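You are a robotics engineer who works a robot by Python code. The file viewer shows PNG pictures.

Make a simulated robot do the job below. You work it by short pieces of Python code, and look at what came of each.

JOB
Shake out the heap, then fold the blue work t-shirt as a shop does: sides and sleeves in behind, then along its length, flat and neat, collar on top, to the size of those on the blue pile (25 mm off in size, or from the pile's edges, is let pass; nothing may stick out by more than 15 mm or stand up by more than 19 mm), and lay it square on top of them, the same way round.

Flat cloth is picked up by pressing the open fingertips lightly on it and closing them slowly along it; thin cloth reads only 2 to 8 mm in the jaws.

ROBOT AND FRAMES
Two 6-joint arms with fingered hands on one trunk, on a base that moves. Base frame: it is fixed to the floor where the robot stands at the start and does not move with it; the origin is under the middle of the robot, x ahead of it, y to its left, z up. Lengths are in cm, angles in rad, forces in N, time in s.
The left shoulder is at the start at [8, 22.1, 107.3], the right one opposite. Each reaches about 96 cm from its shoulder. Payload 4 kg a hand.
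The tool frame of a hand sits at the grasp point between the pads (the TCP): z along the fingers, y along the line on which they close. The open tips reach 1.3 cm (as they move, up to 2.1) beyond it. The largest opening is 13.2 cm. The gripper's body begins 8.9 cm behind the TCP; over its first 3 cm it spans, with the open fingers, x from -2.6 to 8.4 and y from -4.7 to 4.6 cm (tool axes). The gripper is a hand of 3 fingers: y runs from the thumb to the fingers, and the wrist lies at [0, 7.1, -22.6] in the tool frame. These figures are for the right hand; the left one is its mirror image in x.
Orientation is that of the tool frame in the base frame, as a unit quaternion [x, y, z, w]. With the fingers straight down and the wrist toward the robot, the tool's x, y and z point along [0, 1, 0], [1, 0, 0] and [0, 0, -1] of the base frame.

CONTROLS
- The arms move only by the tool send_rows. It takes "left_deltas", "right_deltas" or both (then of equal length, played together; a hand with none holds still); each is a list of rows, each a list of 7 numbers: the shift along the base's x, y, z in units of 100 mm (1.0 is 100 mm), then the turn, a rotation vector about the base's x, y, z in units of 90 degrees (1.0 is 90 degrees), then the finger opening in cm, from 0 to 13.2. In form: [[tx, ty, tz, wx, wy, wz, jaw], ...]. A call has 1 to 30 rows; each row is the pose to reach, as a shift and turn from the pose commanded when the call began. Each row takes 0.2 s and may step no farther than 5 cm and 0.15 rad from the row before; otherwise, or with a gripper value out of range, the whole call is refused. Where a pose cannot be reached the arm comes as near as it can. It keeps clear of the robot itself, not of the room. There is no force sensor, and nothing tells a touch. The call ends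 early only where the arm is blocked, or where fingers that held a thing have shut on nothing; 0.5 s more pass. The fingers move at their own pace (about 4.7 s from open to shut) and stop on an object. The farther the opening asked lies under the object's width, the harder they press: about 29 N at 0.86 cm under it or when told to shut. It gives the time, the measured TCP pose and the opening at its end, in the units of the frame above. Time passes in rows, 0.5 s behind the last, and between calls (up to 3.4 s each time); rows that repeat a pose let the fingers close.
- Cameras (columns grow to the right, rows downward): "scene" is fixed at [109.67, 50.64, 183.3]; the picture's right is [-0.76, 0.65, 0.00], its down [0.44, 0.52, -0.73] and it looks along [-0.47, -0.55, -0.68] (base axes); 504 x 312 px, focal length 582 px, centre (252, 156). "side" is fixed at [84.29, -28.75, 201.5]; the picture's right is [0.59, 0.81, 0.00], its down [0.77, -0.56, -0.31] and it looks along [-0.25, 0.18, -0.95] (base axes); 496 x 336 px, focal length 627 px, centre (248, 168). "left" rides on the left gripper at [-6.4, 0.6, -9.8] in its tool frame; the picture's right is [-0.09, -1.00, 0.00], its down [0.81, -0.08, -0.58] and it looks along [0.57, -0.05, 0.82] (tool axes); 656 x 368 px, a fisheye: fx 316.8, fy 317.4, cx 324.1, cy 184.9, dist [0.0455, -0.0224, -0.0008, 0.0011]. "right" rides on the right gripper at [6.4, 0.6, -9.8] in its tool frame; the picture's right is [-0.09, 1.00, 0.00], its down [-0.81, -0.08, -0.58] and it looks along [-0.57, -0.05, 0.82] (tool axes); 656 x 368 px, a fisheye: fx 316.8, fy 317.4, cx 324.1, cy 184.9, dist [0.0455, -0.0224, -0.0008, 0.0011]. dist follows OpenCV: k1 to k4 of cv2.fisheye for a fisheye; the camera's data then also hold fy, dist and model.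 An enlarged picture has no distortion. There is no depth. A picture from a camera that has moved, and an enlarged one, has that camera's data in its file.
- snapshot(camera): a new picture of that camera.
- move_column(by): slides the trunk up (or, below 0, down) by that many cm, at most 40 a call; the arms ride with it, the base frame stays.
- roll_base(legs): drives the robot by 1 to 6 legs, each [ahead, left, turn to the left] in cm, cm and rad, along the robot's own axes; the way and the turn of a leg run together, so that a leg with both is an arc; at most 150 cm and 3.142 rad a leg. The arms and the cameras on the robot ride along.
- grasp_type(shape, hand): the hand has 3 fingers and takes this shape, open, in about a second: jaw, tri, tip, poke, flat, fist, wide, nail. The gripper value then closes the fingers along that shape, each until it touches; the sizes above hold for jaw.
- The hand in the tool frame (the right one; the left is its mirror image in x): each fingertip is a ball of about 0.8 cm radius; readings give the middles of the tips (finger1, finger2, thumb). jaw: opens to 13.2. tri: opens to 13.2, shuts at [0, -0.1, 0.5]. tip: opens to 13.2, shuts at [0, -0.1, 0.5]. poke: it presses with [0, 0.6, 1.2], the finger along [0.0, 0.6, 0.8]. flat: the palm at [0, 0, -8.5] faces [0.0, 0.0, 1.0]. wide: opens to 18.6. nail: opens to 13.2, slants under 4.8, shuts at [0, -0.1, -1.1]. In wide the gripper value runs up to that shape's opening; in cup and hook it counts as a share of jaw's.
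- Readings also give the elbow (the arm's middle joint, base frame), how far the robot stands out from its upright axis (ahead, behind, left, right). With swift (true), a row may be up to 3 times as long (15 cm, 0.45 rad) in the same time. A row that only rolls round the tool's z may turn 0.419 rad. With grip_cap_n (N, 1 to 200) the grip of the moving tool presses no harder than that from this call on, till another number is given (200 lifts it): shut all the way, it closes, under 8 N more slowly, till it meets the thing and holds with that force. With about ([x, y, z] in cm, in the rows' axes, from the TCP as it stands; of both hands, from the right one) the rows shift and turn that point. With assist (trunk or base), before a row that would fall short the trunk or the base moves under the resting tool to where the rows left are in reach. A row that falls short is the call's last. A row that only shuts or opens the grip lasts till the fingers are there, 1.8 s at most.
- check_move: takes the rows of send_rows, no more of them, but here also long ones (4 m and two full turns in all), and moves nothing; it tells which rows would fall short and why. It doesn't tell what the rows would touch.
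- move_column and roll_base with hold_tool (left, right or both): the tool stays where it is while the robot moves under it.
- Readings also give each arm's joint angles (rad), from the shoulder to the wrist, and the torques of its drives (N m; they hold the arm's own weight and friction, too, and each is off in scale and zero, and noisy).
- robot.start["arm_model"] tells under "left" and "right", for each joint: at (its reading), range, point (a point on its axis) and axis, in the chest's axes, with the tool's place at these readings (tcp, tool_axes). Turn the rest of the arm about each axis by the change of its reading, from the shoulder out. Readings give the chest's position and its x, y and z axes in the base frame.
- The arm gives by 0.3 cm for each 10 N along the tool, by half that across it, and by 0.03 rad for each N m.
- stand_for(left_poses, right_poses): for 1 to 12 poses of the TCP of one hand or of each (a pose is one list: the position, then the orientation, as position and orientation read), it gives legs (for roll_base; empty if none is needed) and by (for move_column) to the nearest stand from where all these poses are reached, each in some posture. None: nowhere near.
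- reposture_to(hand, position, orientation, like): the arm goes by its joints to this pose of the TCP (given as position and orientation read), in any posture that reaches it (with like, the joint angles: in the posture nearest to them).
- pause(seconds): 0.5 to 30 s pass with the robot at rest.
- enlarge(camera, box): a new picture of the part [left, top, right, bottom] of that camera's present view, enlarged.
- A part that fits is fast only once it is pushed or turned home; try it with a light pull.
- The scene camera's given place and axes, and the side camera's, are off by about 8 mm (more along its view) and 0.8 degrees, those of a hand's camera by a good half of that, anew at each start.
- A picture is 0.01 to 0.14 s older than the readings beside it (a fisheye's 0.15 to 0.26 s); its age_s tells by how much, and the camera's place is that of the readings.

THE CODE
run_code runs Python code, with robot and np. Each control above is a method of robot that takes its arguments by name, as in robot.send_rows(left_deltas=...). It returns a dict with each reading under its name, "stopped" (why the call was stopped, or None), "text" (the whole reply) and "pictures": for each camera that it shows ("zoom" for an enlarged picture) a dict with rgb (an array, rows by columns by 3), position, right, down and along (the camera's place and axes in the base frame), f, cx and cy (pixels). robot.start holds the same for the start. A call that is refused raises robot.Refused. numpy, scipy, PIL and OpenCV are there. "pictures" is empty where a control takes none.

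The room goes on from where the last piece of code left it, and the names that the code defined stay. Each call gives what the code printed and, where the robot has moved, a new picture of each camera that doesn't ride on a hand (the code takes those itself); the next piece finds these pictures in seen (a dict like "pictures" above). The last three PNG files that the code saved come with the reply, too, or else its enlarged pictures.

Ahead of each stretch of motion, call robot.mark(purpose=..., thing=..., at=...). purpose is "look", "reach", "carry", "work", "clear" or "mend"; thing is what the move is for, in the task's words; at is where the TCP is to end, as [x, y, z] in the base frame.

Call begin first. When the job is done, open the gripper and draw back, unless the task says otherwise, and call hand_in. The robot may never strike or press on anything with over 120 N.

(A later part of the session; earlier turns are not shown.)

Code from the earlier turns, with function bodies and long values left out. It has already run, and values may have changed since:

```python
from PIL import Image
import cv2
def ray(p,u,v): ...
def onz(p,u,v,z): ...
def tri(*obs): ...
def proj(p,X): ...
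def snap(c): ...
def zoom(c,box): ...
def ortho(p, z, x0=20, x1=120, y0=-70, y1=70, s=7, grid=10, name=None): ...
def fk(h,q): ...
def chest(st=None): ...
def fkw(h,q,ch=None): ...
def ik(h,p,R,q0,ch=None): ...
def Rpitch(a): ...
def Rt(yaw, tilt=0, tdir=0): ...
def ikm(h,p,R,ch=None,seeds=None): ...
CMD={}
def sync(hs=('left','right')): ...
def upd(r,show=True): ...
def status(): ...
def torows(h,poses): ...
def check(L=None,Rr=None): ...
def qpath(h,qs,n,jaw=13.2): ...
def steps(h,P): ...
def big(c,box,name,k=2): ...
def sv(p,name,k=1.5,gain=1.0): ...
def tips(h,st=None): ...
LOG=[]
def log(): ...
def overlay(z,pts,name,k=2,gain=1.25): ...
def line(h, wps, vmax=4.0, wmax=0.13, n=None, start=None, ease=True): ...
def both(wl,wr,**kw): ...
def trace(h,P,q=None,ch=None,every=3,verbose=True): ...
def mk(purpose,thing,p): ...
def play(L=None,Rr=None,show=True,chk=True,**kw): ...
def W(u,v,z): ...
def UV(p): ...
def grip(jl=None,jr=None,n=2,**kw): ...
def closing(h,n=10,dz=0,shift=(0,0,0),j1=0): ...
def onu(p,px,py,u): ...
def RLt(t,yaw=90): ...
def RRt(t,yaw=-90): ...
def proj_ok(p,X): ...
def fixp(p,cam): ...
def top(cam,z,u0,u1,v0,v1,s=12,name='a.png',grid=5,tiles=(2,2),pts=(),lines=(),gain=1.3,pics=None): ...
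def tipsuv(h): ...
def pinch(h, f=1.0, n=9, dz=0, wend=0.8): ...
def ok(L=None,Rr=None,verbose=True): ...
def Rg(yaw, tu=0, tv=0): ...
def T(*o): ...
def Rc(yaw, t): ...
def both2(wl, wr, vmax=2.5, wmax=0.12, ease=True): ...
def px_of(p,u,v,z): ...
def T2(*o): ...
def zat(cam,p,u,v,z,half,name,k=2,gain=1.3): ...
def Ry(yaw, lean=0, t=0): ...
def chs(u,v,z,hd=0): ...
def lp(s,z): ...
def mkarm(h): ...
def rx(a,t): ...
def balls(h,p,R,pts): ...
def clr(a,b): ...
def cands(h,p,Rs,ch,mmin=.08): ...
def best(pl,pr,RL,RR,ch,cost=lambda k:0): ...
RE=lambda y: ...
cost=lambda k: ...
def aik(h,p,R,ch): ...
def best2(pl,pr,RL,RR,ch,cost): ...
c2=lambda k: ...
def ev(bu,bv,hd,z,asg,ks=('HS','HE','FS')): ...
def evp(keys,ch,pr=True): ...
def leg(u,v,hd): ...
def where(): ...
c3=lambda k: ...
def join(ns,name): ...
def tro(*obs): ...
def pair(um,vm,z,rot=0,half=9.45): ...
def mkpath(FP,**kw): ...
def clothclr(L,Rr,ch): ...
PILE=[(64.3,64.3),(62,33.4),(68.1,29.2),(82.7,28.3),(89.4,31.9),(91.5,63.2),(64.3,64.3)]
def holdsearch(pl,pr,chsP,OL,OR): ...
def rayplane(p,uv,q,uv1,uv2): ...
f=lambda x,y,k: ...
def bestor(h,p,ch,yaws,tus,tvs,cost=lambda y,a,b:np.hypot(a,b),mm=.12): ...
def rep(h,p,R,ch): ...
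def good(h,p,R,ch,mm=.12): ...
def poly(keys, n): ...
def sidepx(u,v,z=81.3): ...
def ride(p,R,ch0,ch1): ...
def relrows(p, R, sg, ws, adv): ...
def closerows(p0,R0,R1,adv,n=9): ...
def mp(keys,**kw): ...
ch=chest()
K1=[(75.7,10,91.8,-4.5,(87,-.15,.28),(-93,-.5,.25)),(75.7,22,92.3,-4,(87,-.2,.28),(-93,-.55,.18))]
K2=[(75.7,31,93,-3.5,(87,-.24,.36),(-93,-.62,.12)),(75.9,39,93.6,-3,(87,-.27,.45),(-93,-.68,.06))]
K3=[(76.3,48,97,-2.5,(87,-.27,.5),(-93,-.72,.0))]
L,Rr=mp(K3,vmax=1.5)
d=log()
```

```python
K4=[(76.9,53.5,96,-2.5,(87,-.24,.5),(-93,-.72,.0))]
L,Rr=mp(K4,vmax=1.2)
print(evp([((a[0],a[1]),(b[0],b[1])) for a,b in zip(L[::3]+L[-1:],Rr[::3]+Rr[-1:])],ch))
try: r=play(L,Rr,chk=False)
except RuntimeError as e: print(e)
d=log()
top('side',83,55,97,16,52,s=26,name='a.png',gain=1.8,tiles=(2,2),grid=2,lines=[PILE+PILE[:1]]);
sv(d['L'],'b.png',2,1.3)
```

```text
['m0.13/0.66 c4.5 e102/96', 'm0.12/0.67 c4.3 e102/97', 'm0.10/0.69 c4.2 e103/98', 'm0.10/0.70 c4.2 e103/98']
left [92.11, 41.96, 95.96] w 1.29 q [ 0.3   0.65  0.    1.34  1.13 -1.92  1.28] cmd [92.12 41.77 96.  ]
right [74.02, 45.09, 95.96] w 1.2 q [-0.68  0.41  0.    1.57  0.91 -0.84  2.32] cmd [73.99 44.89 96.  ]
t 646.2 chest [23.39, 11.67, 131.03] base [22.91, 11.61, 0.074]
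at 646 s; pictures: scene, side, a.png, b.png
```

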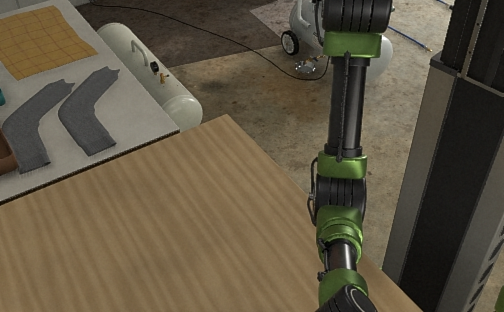

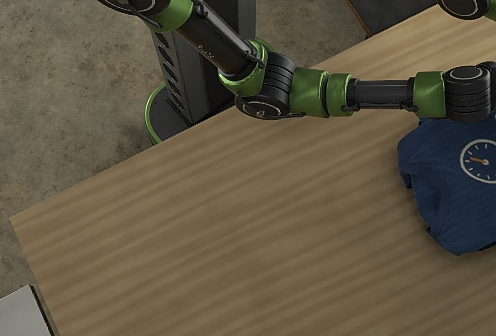

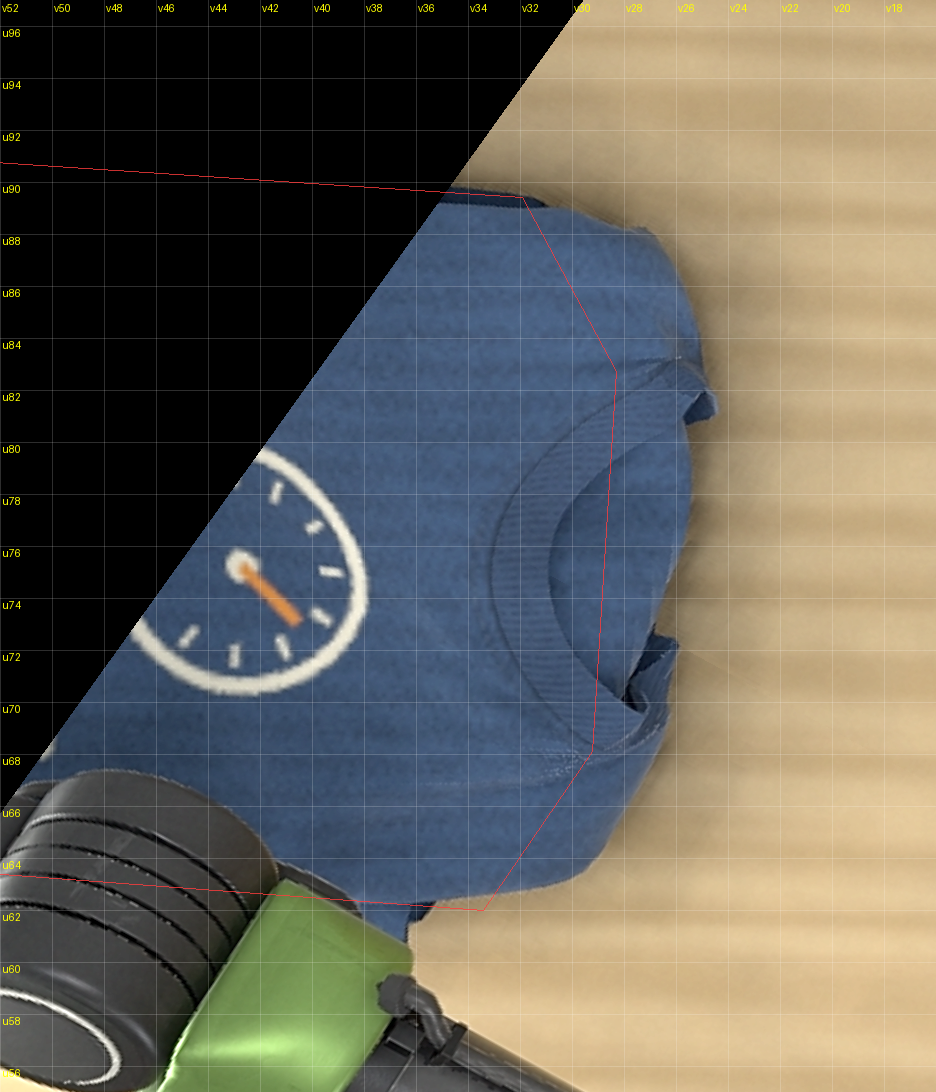

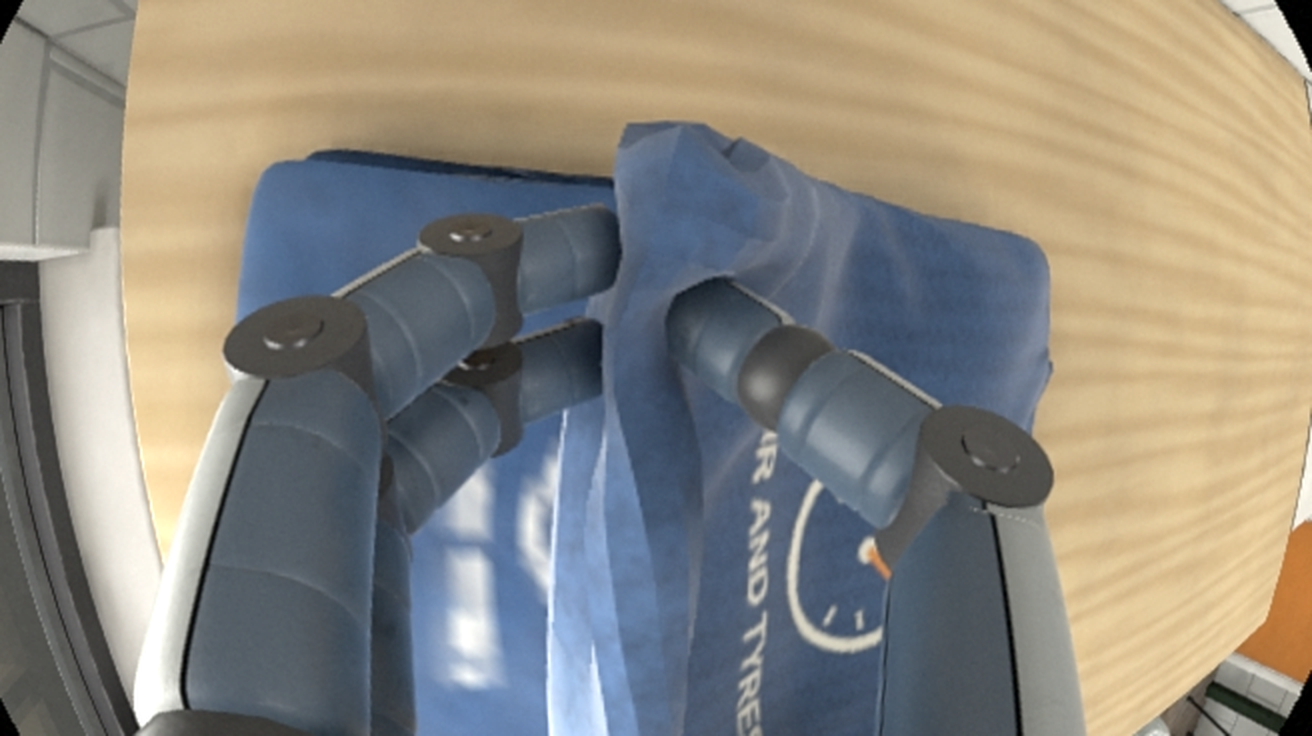

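```python
zat('side',d['D'],64,34,83,42,'a.png',2,2.0)
zat('side',d['D'],76,27,83,45,'c.png',2,2.0)
sv(d['R'],'b.png',2,1.3)
```

```text
at 646 s; pictures: a.png, c.png, b.png
```

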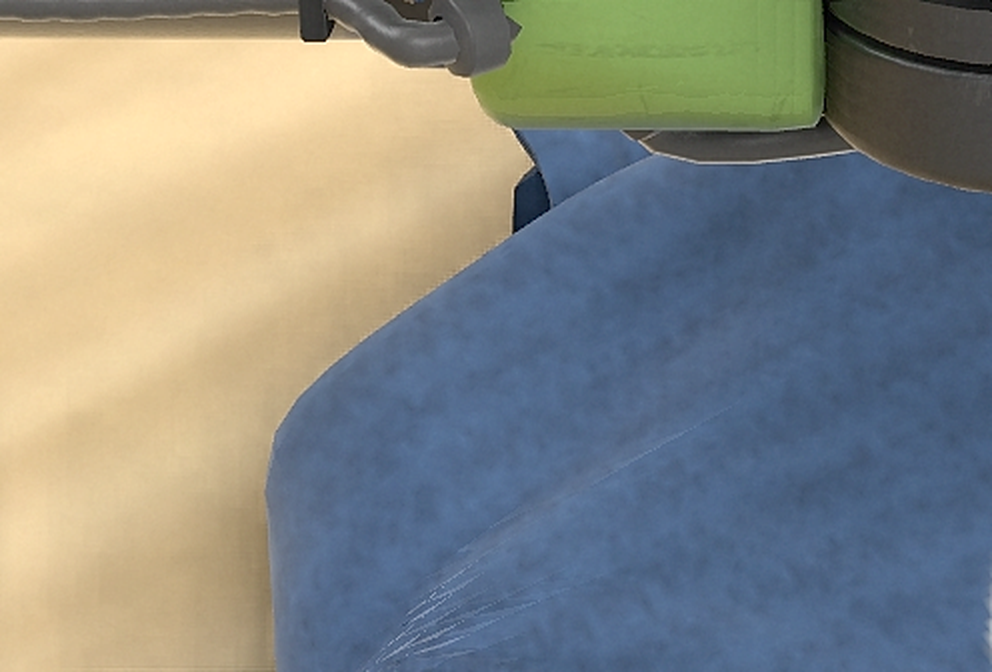

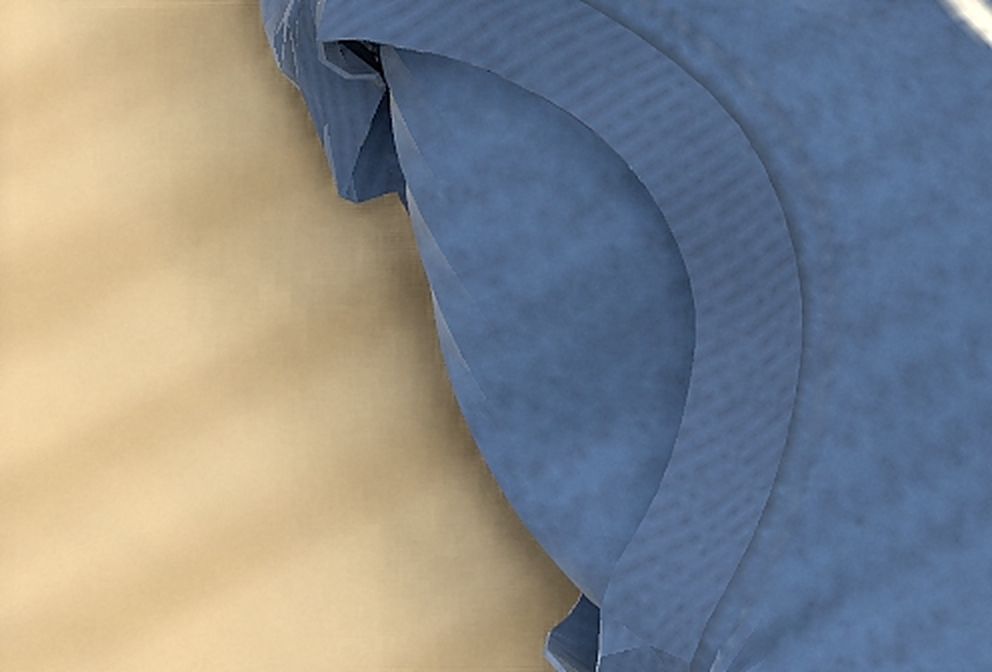

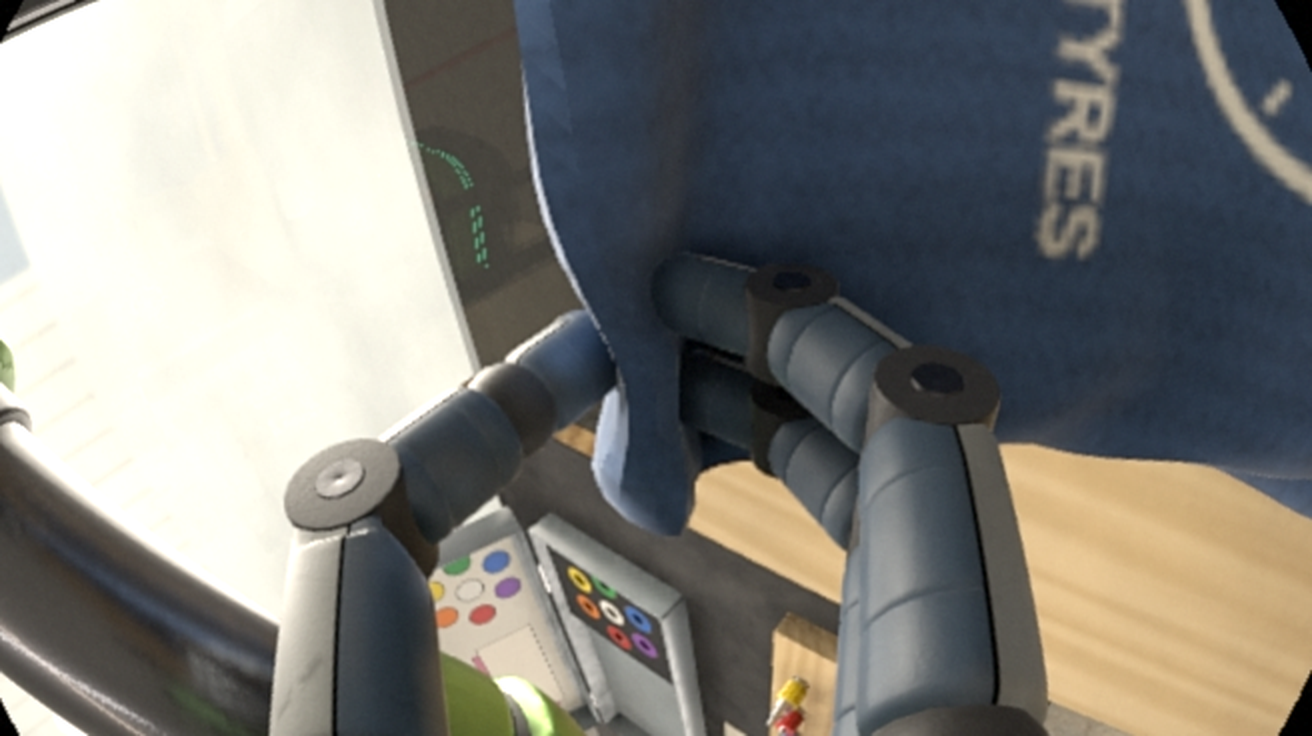

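```python
top('right',82.8,52,76,28,60,s=24,name='a.png',pics=[d['R']],grid=2,gain=1.4,lines=[PILE+PILE[:1]])
top('left',82.8,72,97,26,70,s=24,name='b.png',pics=[d['L']],grid=2,gain=1.3,lines=[PILE+PILE[:1]])
ze=zoom('right',[560,180,656,290]);overlay(ze,[],'c.png',1,1.8)
```

```text
at 646 s; pictures: a.png, b.png, c.png
```

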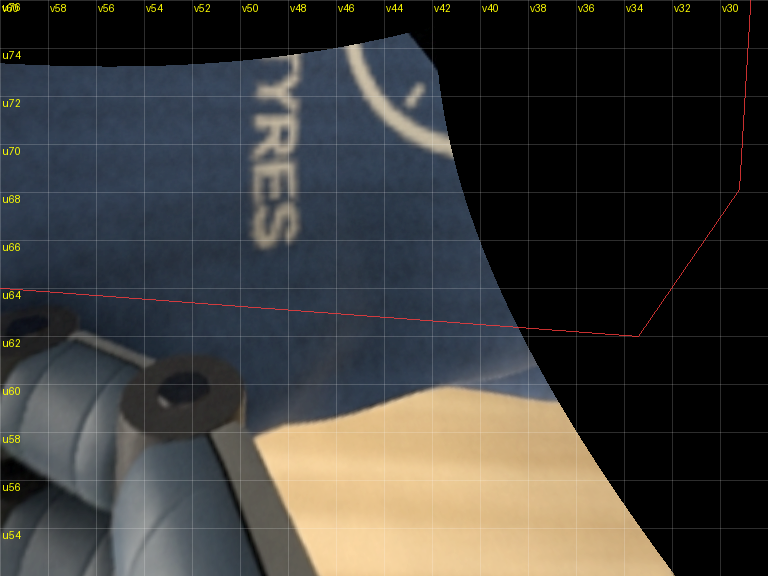

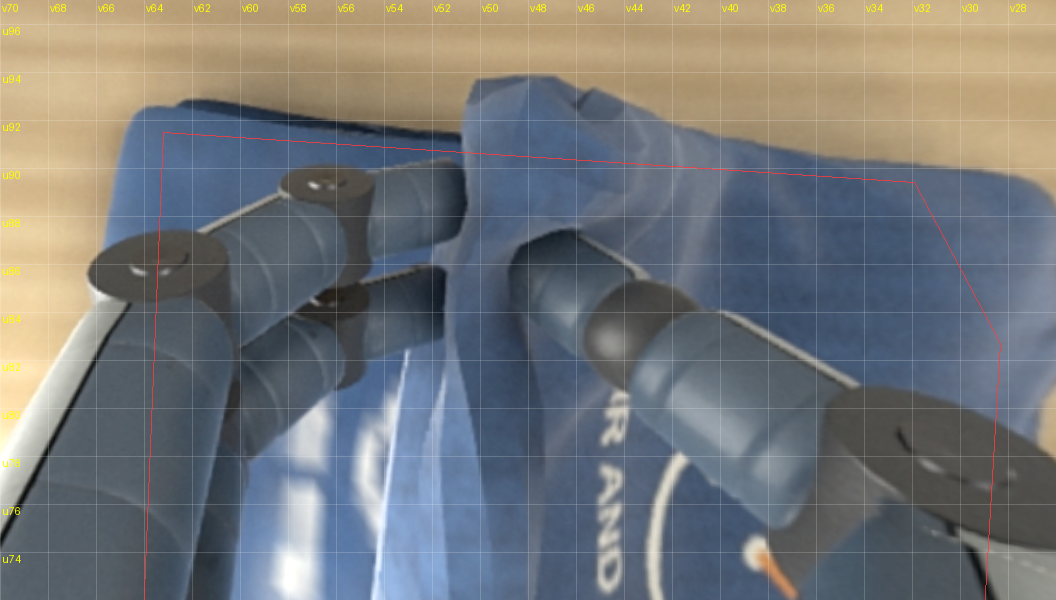

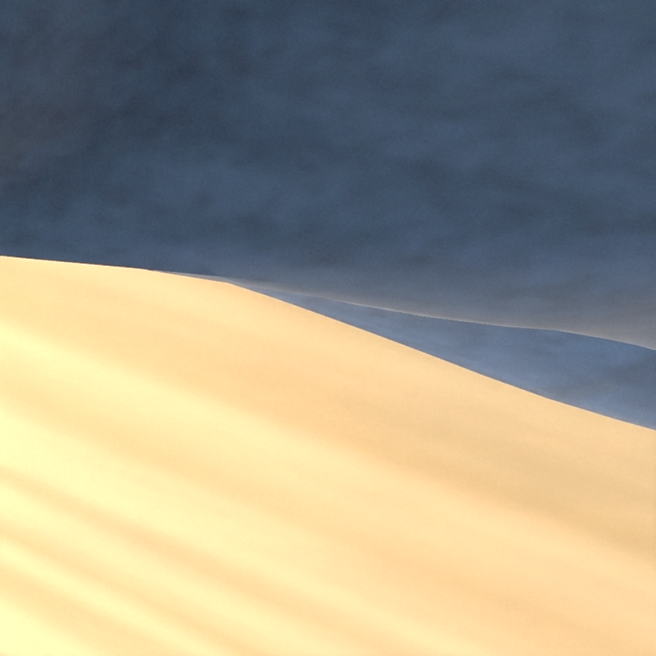

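```python
for i,n in zip((-4,-3,-2,-1),'efgh'):
    top('left',82.8,60,97,28,72,s=15,name=n+'.png',pics=[LOG[i]['L']],grid=2,gain=1.3,lines=[PILE+PILE[:1]])
join(['e.png','f.png'],'a.png');join(['g.png','h.png'],'b.png')
for i,n in zip((-4,-3,-2),'efg'):
    top('right',82.8,54,84,28,72,s=13,name=n+'.png',pics=[LOG[i]['R']],grid=2,gain=1.3,lines=[PILE+PILE[:1]])
join(['e.png','f.png','g.png'],'c.png')
```

```text
at 646 s; pictures: a.png, b.png, c.png
```

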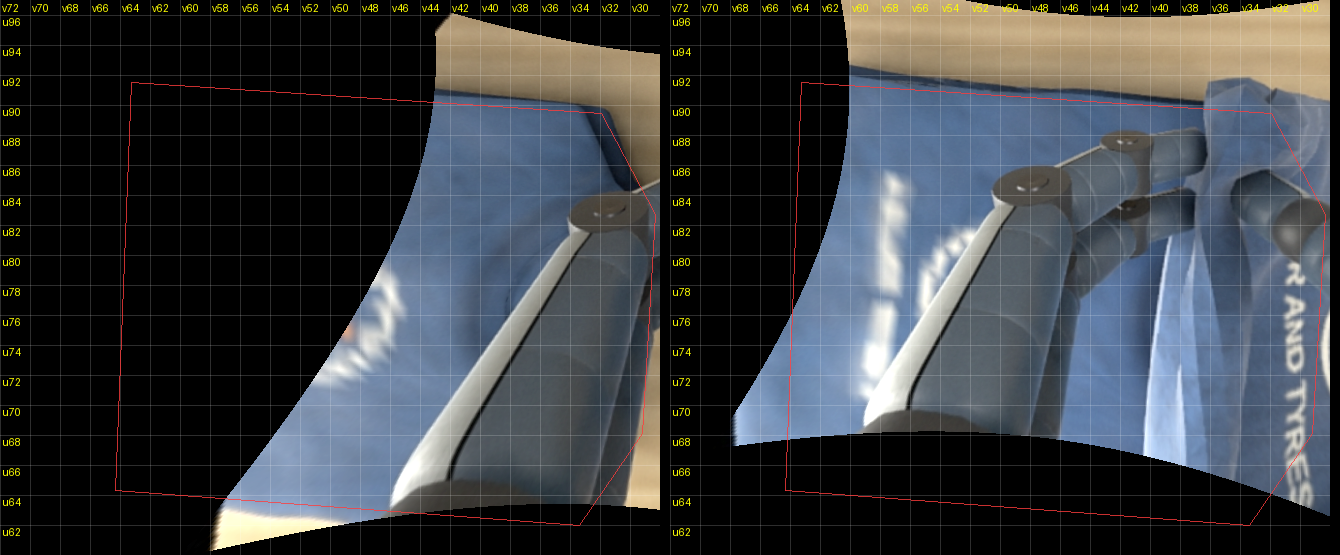

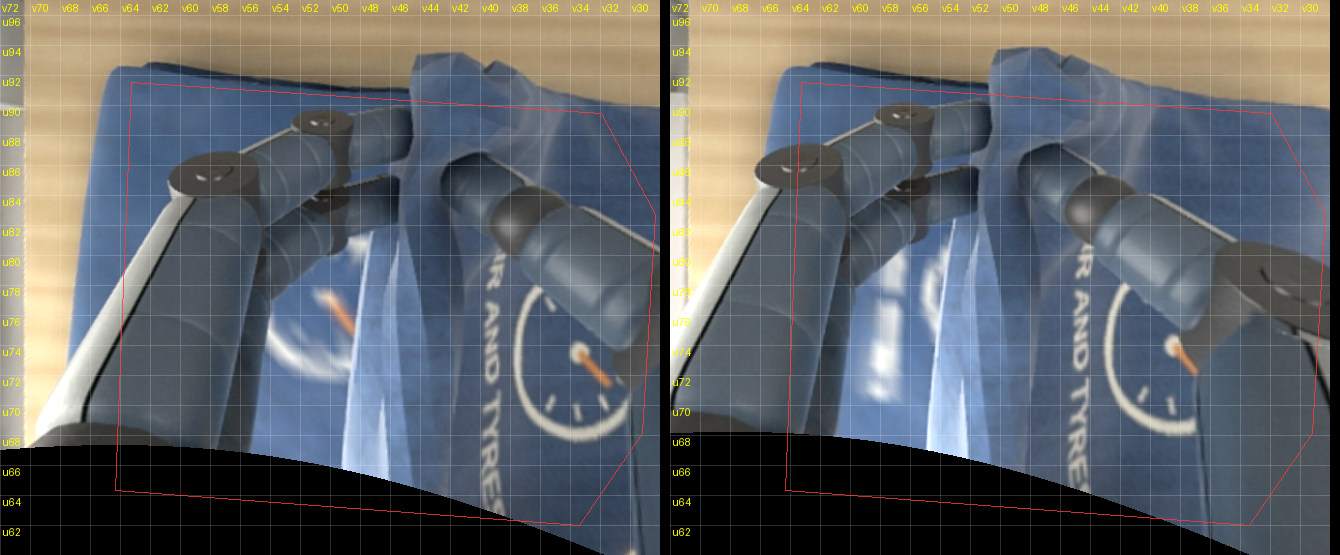

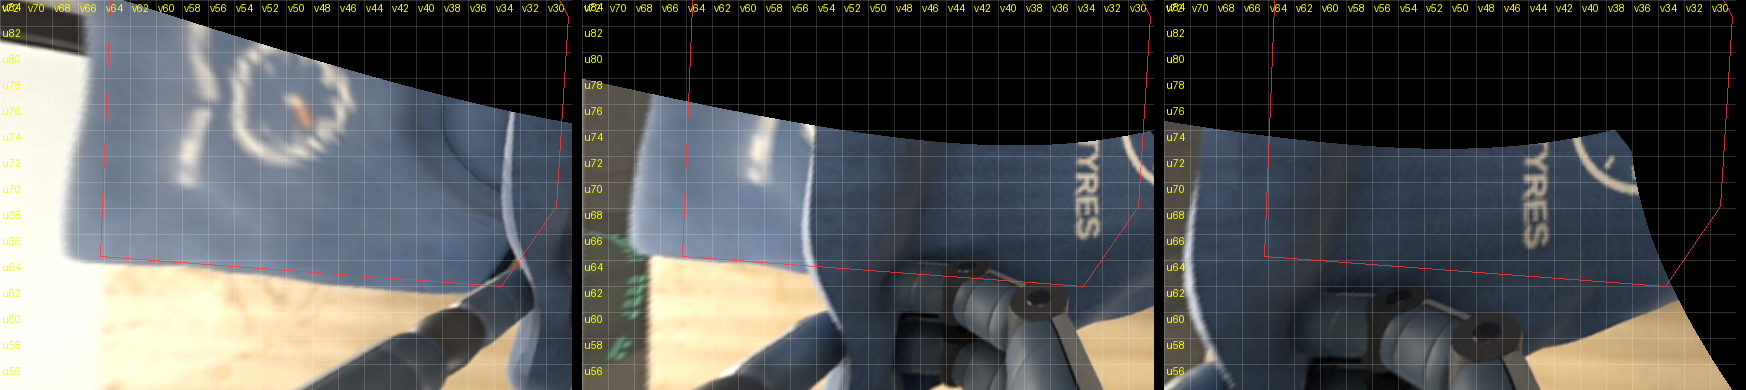

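```python
def crop(p,box,k=10,g=1.9):
    im=p['rgb'][box[1]:box[3],box[0]:box[2]].astype(float)
    im=cv2.resize(im,None,fx=k,fy=k,interpolation=cv2.INTER_CUBIC);return np.clip(im*g,0,255).astype(np.uint8)
c=proj(d['D'],W(62,35,82.5));print(c)
box=[int(c[0])-22,int(c[1])-22,int(c[0])+22,int(c[1])+28]
Image.fromarray(np.hstack([crop(LOG[i]['D'],box) for i in(-7,-2,-1)])).save('a.png')
c=proj(d['D'],W(89.5,32,82));print(c)
box=[int(c[0])-25,int(c[1])-22,496,int(c[1])+15]
Image.fromarray(np.hstack([crop(LOG[i]['D'],box) for i in(-7,-2,-1)])).save('b.png')
```

```text
[415.76 126.08]
[481.15 250.87]
at 646 s; pictures: a.png, b.png
```

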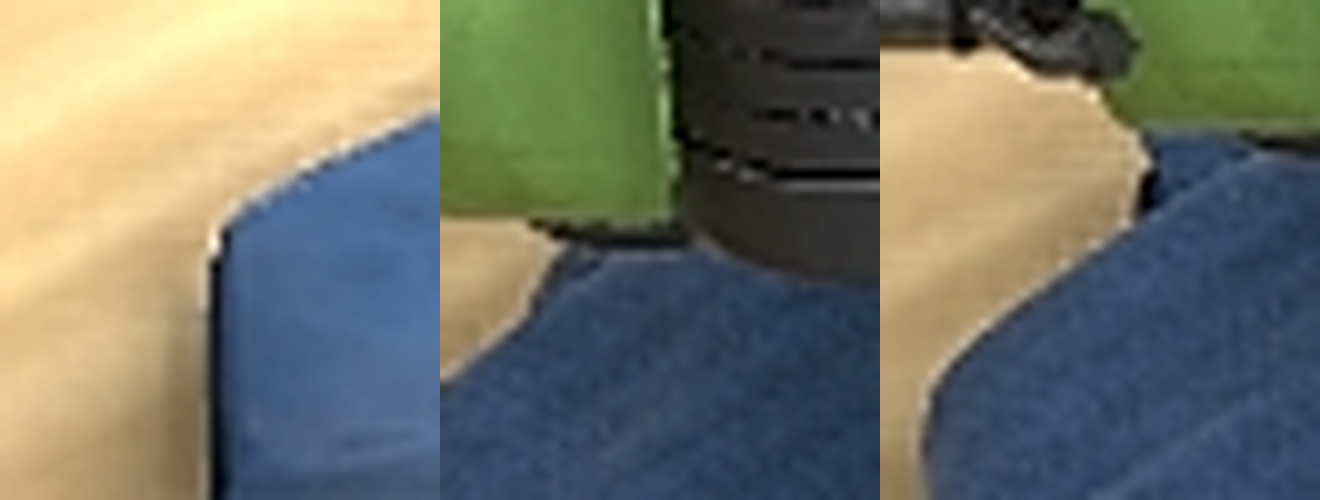

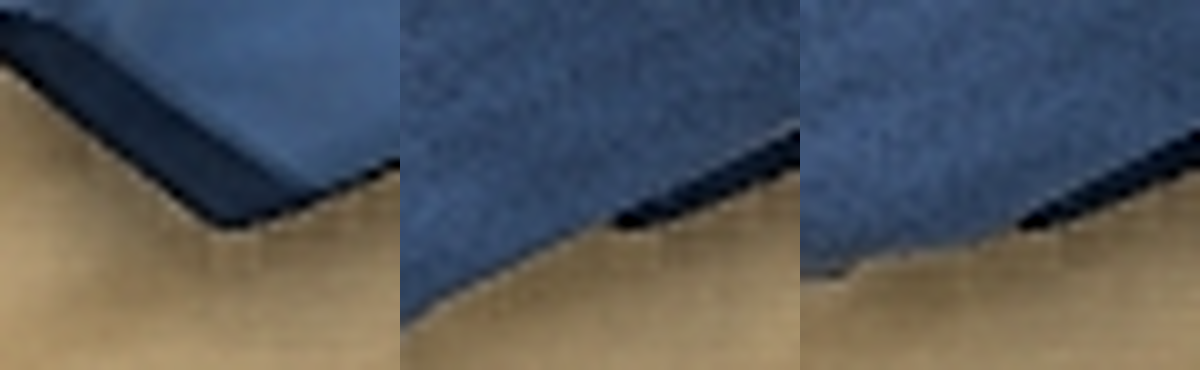

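```python
K5=[(77.9,59.5,91.5,-2.5,(87,-.22,.5),(-93,-.7,.03))]
L,Rr=mp(K5,vmax=1.2)
print(evp([((a[0],a[1]),(b[0],b[1])) for a,b in zip(L[::3]+L[-1:],Rr[::3]+Rr[-1:])],ch))
try: r=play(L,Rr,chk=False)
except RuntimeError as e: print(e)
d=log()
top('side',84,55,97,20,54,s=26,name='a.png',gain=1.8,tiles=(2,2),grid=2,lines=[PILE+PILE[:1]]);
sv(d['L'],'b.png',2,1.3);sv(d['R'],'c.png',2,1.3)
```

```text
['m0.10/0.70 c4.2 e103/98', 'm0.11/0.75 c4.5 e104/99', 'm0.12/0.82 c4.5 e105/100', 'm0.14/0.88 c4.7 e106/100', 'm0.14/0.88 c4.7 e106/100']
left [93.87, 47.79, 91.47] w 1.29 q [ 0.38  0.74  0.    1.05  1.06 -1.88  1.05] cmd [93.88 47.59 91.5 ]
right [75.74, 50.93, 91.46] w 1.2 q [-0.74  0.54  0.    1.25  0.99 -0.68  2.14] cmd [75.74 50.72 91.5 ]
t 649.1 chest [23.4, 11.7, 131.03] base [22.91, 11.6, 0.074]
at 650 s; pictures: scene, side, a.png, b.png, c.png
```

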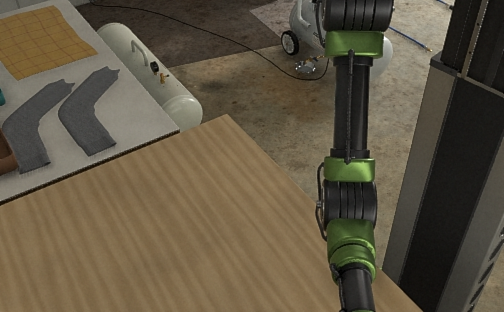

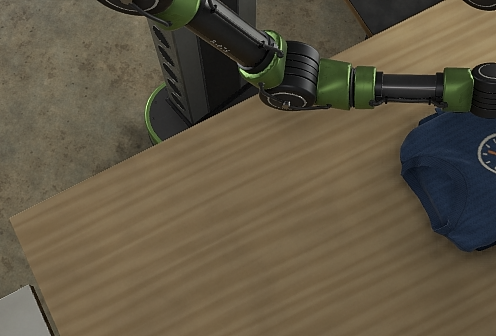

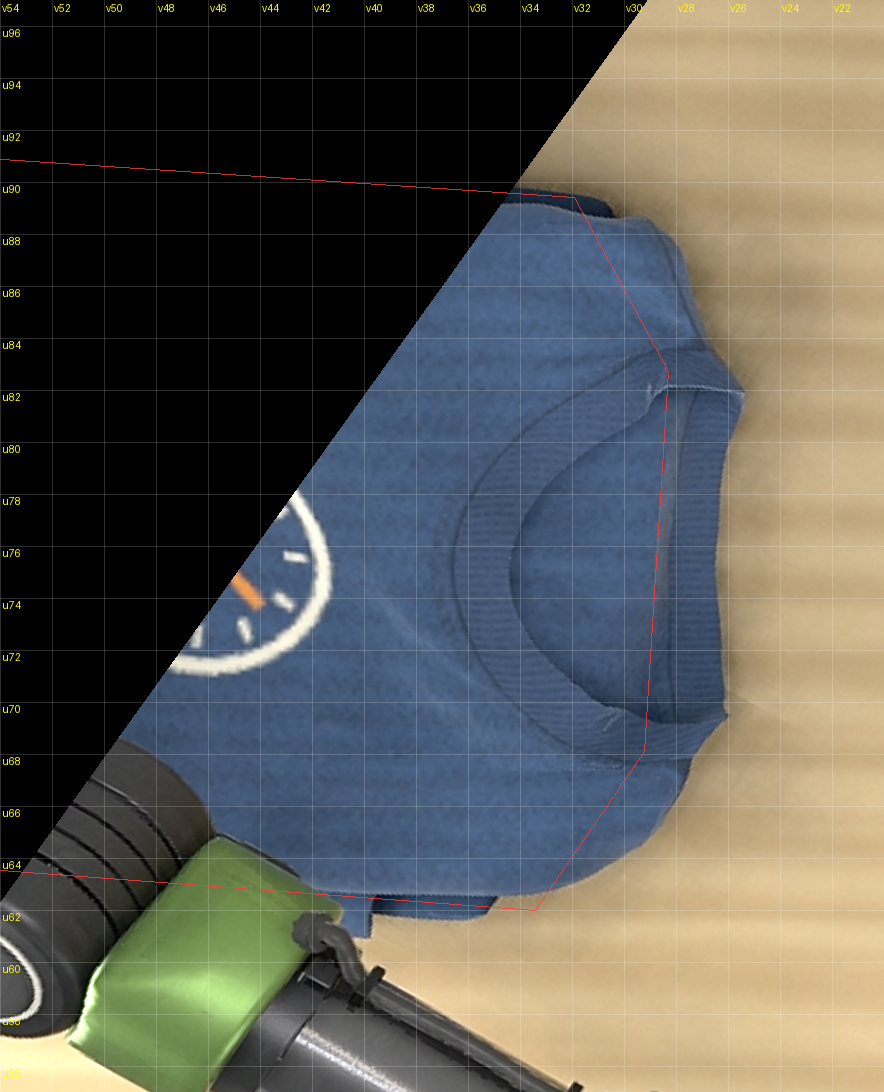

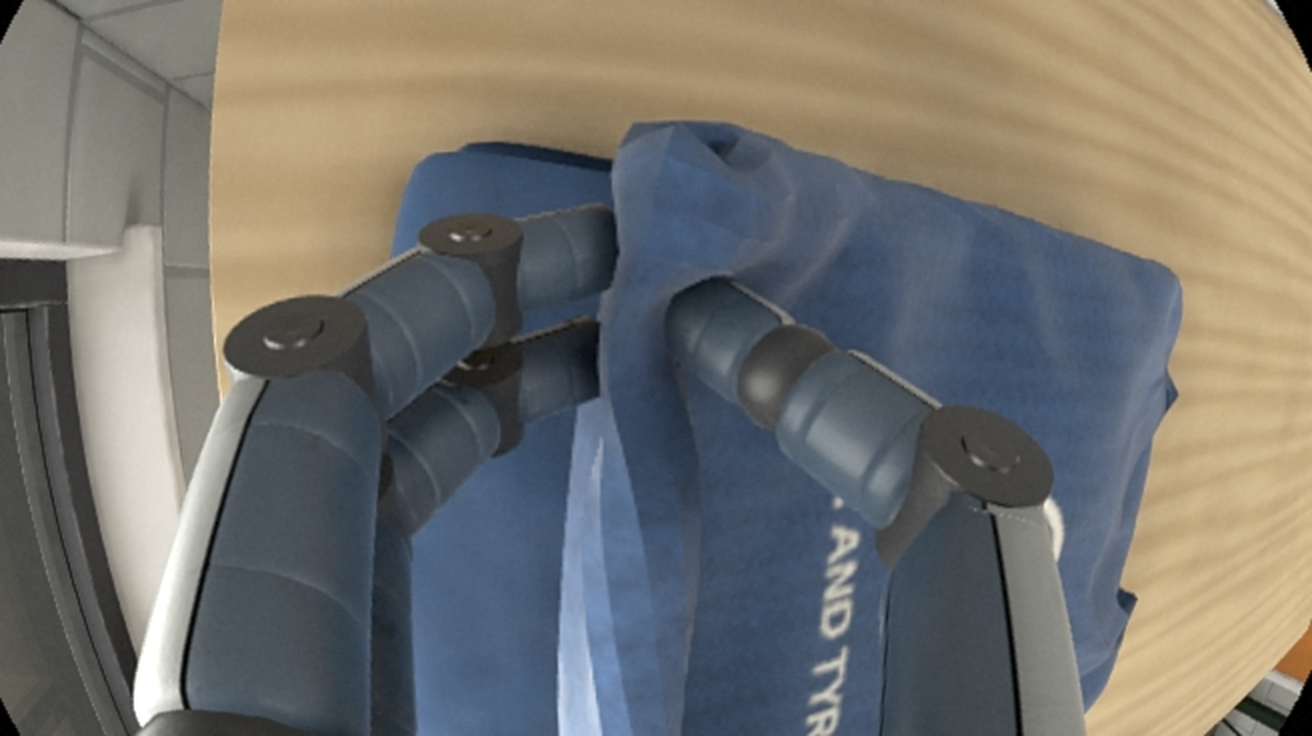

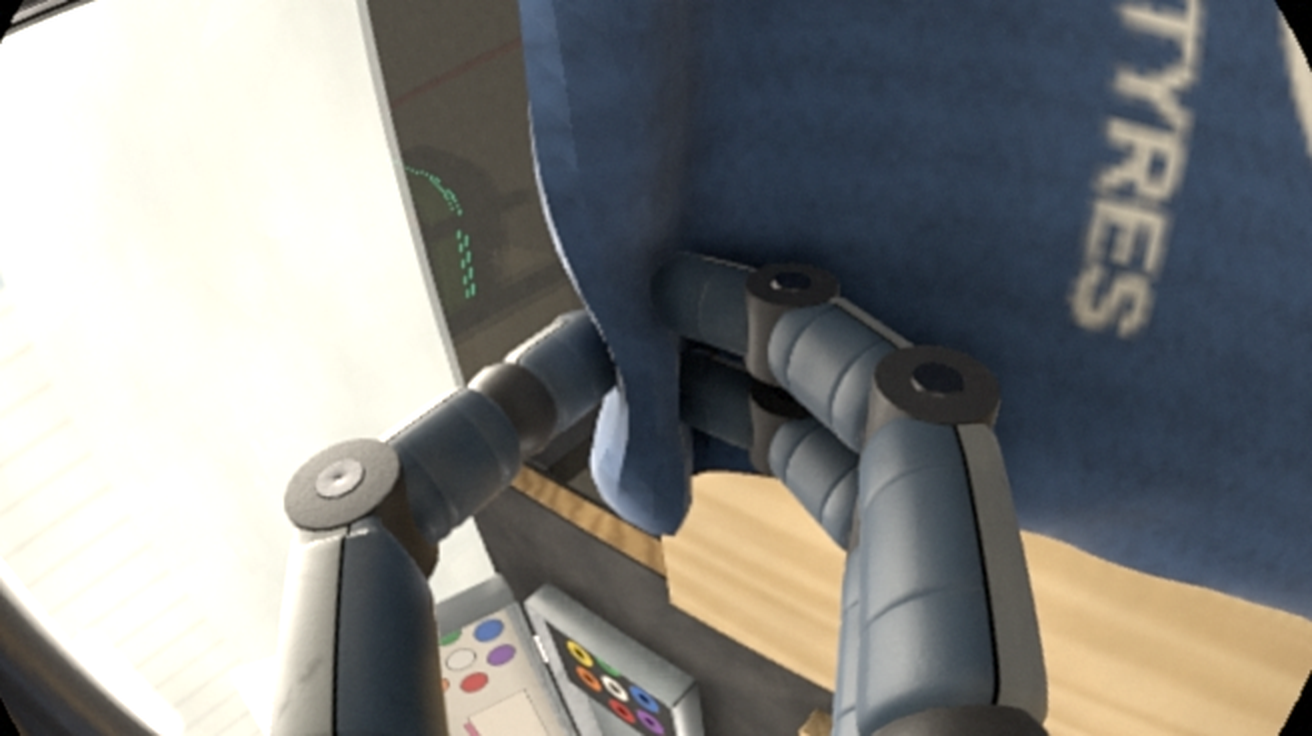

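```python
a_,b_=pair(78.0,63.2,86,-2.5,9.2)
a_=a_+W(0,0,-.1);b_=b_+W(0,0,.5)
mk('carry','folded blue t-shirt',a_)
L,Rr=both2([(a_,Ry(87,-.06,.36),0)],[(b_,Ry(-93,-.62,.1),0)],vmax=1.1)
print(evp([((a[0],a[1]),(b[0],b[1])) for a,b in zip(L[::3]+L[-1:],Rr[::3]+Rr[-1:])],ch))
if ok(L,Rr):
    try: r=play(L,Rr,chk=False)
    except RuntimeError as e: print(e)
print(tipsuv('left'),tipsuv('right'))
d=log()
top('side',84,55,97,20,54,s=26,name='a.png',gain=1.8,tiles=(2,2),grid=2,lines=[PILE+PILE[:1]]);
sv(d['L'],'b.png',2,1.3);sv(d['R'],'c.png',2,1.3)
```

```text
['m0.14/0.89 c4.6 e106/101', 'm0.16/0.93 c4.3 e106/101', 'm0.19/0.98 c4.4 e107/102', 'm0.23/0.89 c4.8 e108/103', 'm0.23/0.89 c4.8 e108/103']
left [94.47, 51.37, 86.18] w 1.3 q [ 0.36  0.83  0.    0.81  0.82 -1.8   0.95] cmd [94.44 51.25 85.9 ]
right [76.34, 54.49, 86.72] w 1.23 q [-0.81  0.65  0.    0.95  1.   -0.54  1.99] cmd [76.31 54.37 86.5 ]
t 652.8 chest [23.24, 11.52, 131.04] base [22.91, 11.6, 0.074]
[[88.5  64.03 86.19]
 [86.3  64.13 85.37]
 [87.26 61.87 86.06]] [[70.03 63.03 86.04]
 [67.65 63.24 85.78]
 [68.91 64.72 87.14]]
at 654 s; pictures: scene, side, a.png, b.png, c.png
```

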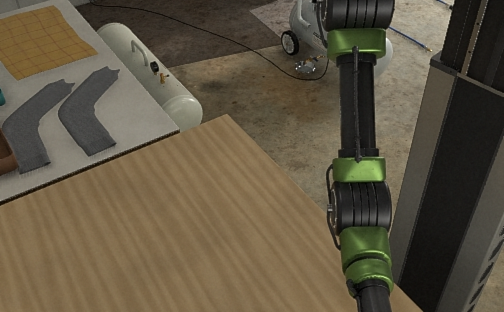

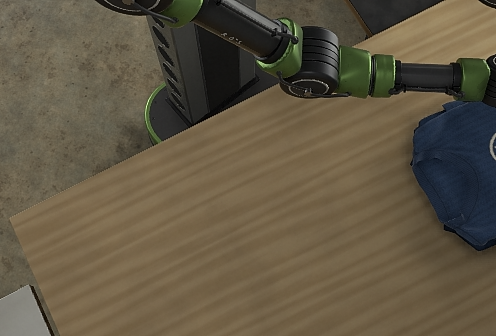

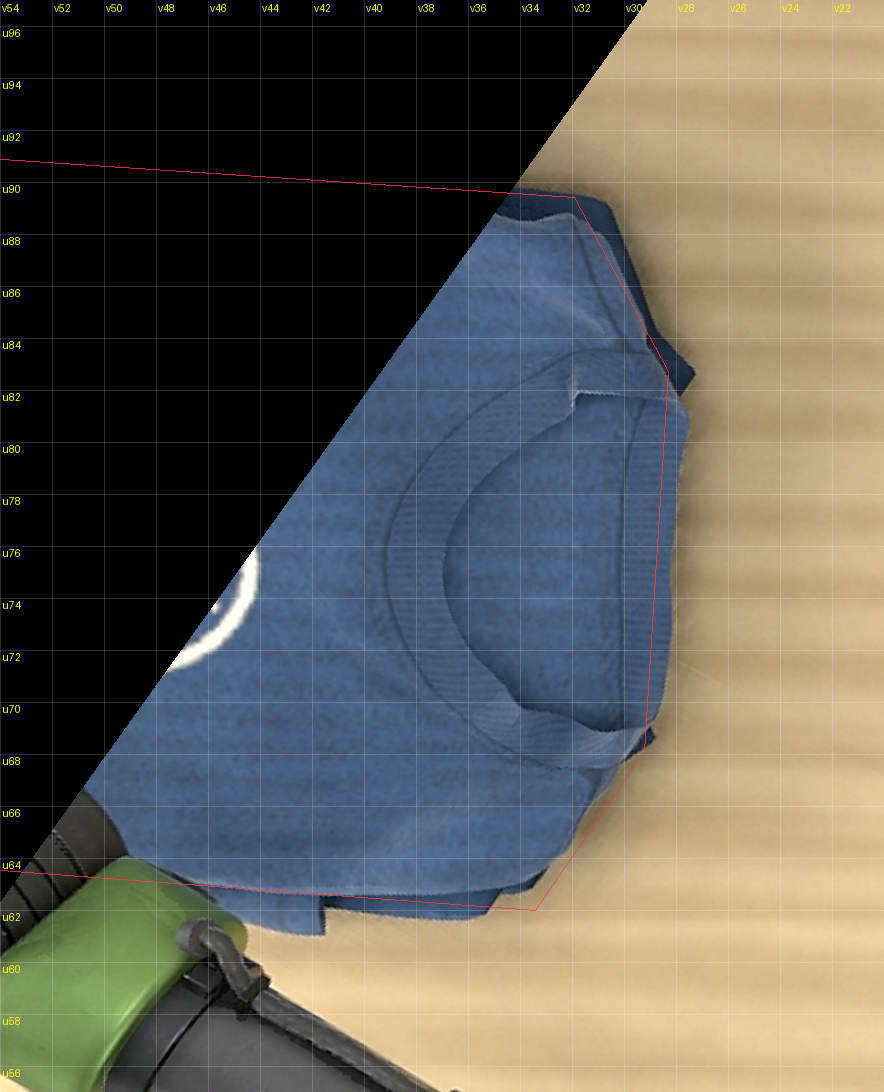

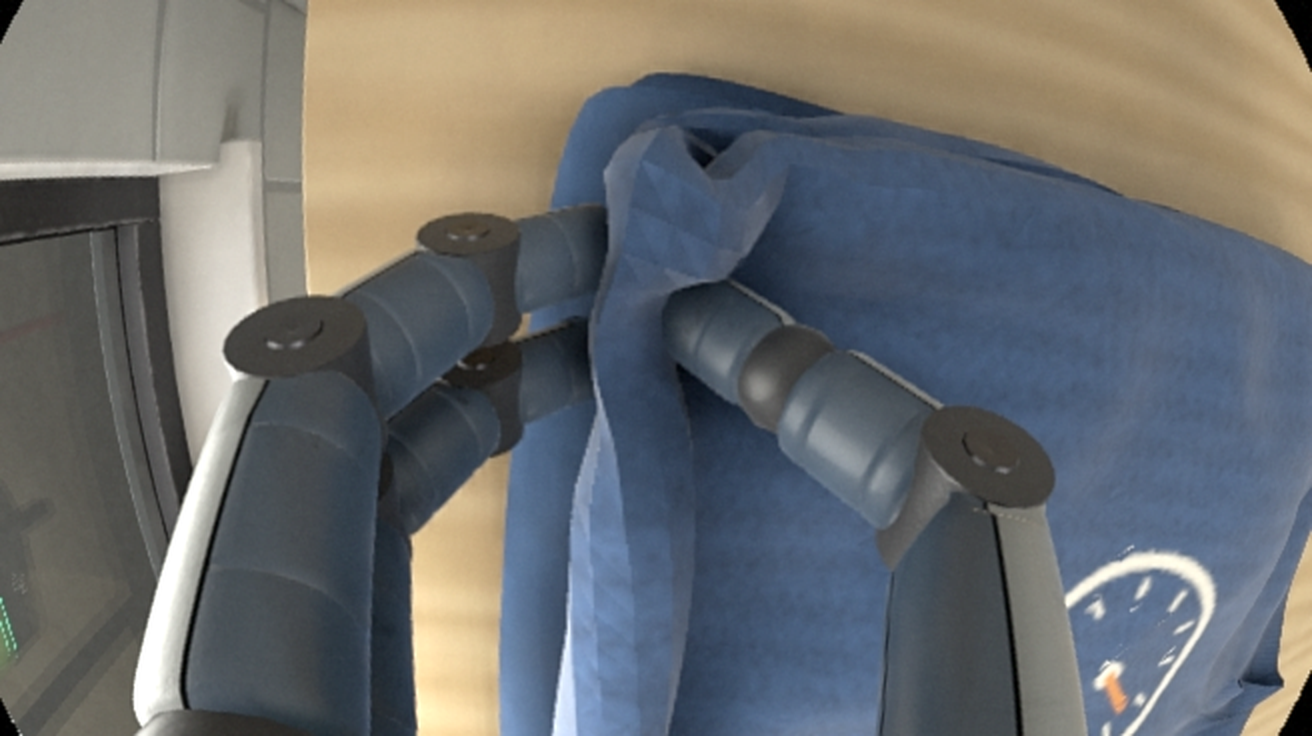

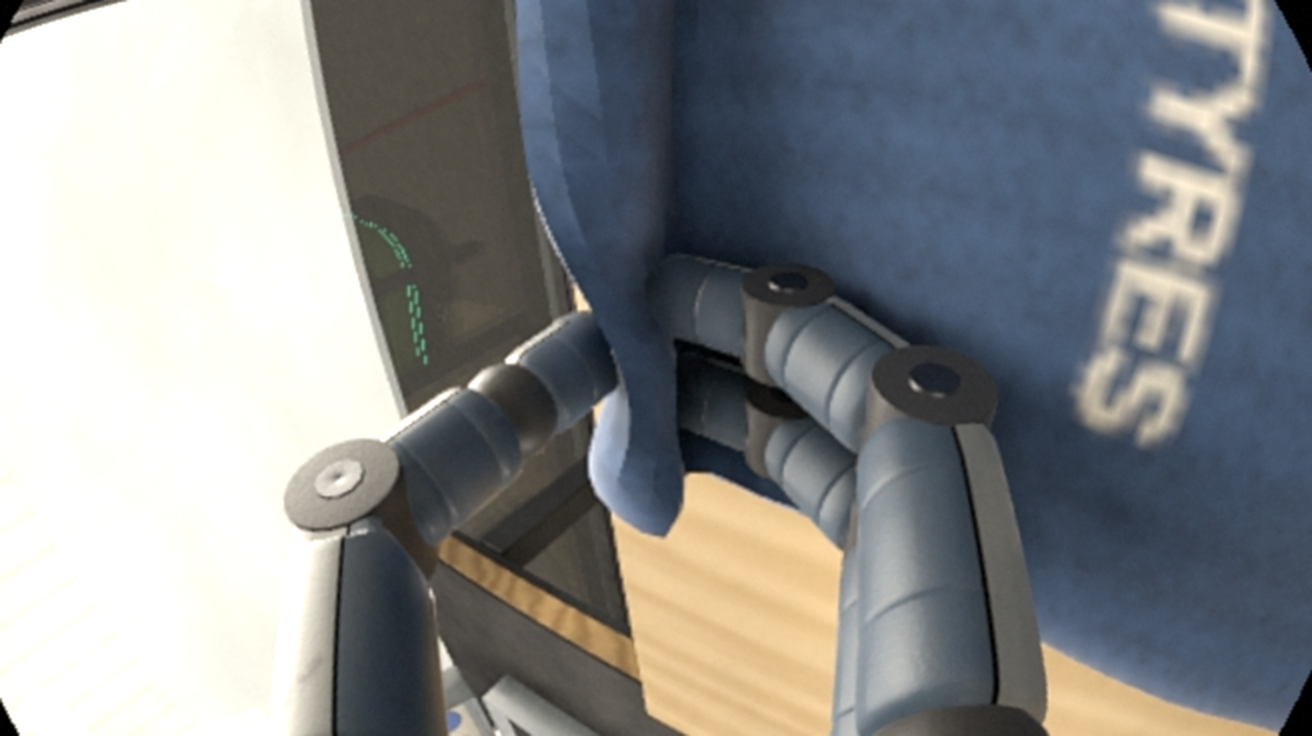

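```python
pl,Rl,_=CMD['left'];pr,Rr_,_=CMD['right']
def rel2(p,R,sg,ws,adv,up):
    o=[(p+sg*R[:,1]*(w-1.25)/2+W(0,0,up),R,w) for w in ws];o.append(o[-1])
    for t in (.25,.5,.75,1): o.append((o[len(ws)][0]+adv*t,R,ws[-1]))
    return o
a=rel2(pl,Rl,1,[1.9,2.6,3.3],W(.1,2.6,.1),.35);b=rel2(pr,Rr_,-1,[1.9,2.6,3.3],W(.1,2.6,.1),.35)
sav={h:list(CMD[h]) for h in CMD}
CMD['left']=list(a[-1]);CMD['right']=list(b[-1])
a2,b2=both2([(a[-1][0]+W(0,.3,4),Ry(87,-.1,.42),3.3),(W(86,59,99),Ry(87,-.15,.55),3.3)],
            [(b[-1][0]+W(0,0,4),Ry(-93,-.65,.1),3.3),(W(65,50,97),Ry(-93,-.6,.1),3.3)],vmax=3)
for h in sav: CMD[h]=sav[h]
LL=a+a2;RR=b+b2
print(evp([((x[0],x[1]),(y[0],y[1])) for x,y in zip(LL[::2]+LL[-1:],RR[::2]+RR[-1:])],ch))
if ok(LL,RR):
    mk('clear','folded blue t-shirt',W(86,59,99))
    try:
        r=play(a,b,chk=False);d0=log();r=play(a2,b2,chk=False)
    except RuntimeError as e: print(e)
    d=log()
    top('side',84,55,97,20,54,s=26,name='a.png',gain=1.8,tiles=(2,2),grid=2,lines=[PILE+PILE[:1]]);
    sv(d['L'],'b.png',2,1.3);sv(d['R'],'c.png',2,1.3)
```

```text
['m0.22/0.90 c4.6 e109/103', 'm0.23/0.88 c4.5 e109/104', 'm0.24/0.84 c4.7 e110/105', 'm0.25/0.74 c4.9 e111/106', 'm0.24/0.73 c4.9 e112/107', 'm0.17/0.86 c3.6 e111/106', 'm0.11/0.79 c2.9 e110/105', 'm0.08/0.66 c2.9 e109/102', 'm0.06/0.57 c4.2 e107/99', 'm0.06/0.53 c5.9 e105/97', 'm0.06/0.52 c6.4 e105/96']
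left [95.09, 55.03, 86.27] w 3.28 q [ 0.4   0.94  0.    0.61  0.8  -1.76  0.85] cmd [95.06 54.82 86.29]
right [76.89, 57.96, 87.56] w 3.19 q [-0.83  0.78  0.    0.76  1.09 -0.48  1.89] cmd [76.86 57.77 87.54]
t 659.4 chest [23.38, 11.67, 131.03] base [22.91, 11.6, 0.074]
left [92.81, 47.85, 98.97] w 3.35 q [ 0.38  0.71  0.    1.33  1.09 -1.95  1.22] cmd [92.78 47.63 99.  ]
right [70.79, 41.62, 96.93] w 3.29 q [-0.73  0.33  0.    1.79  0.64 -0.96  2.49] cmd [70.81 41.36 97.  ]
t 662.6 chest [23.36, 11.67, 131.04] base [22.91, 11.61, 0.074]
at 663 s; pictures: scene, side, a.png, b.png, c.png
```

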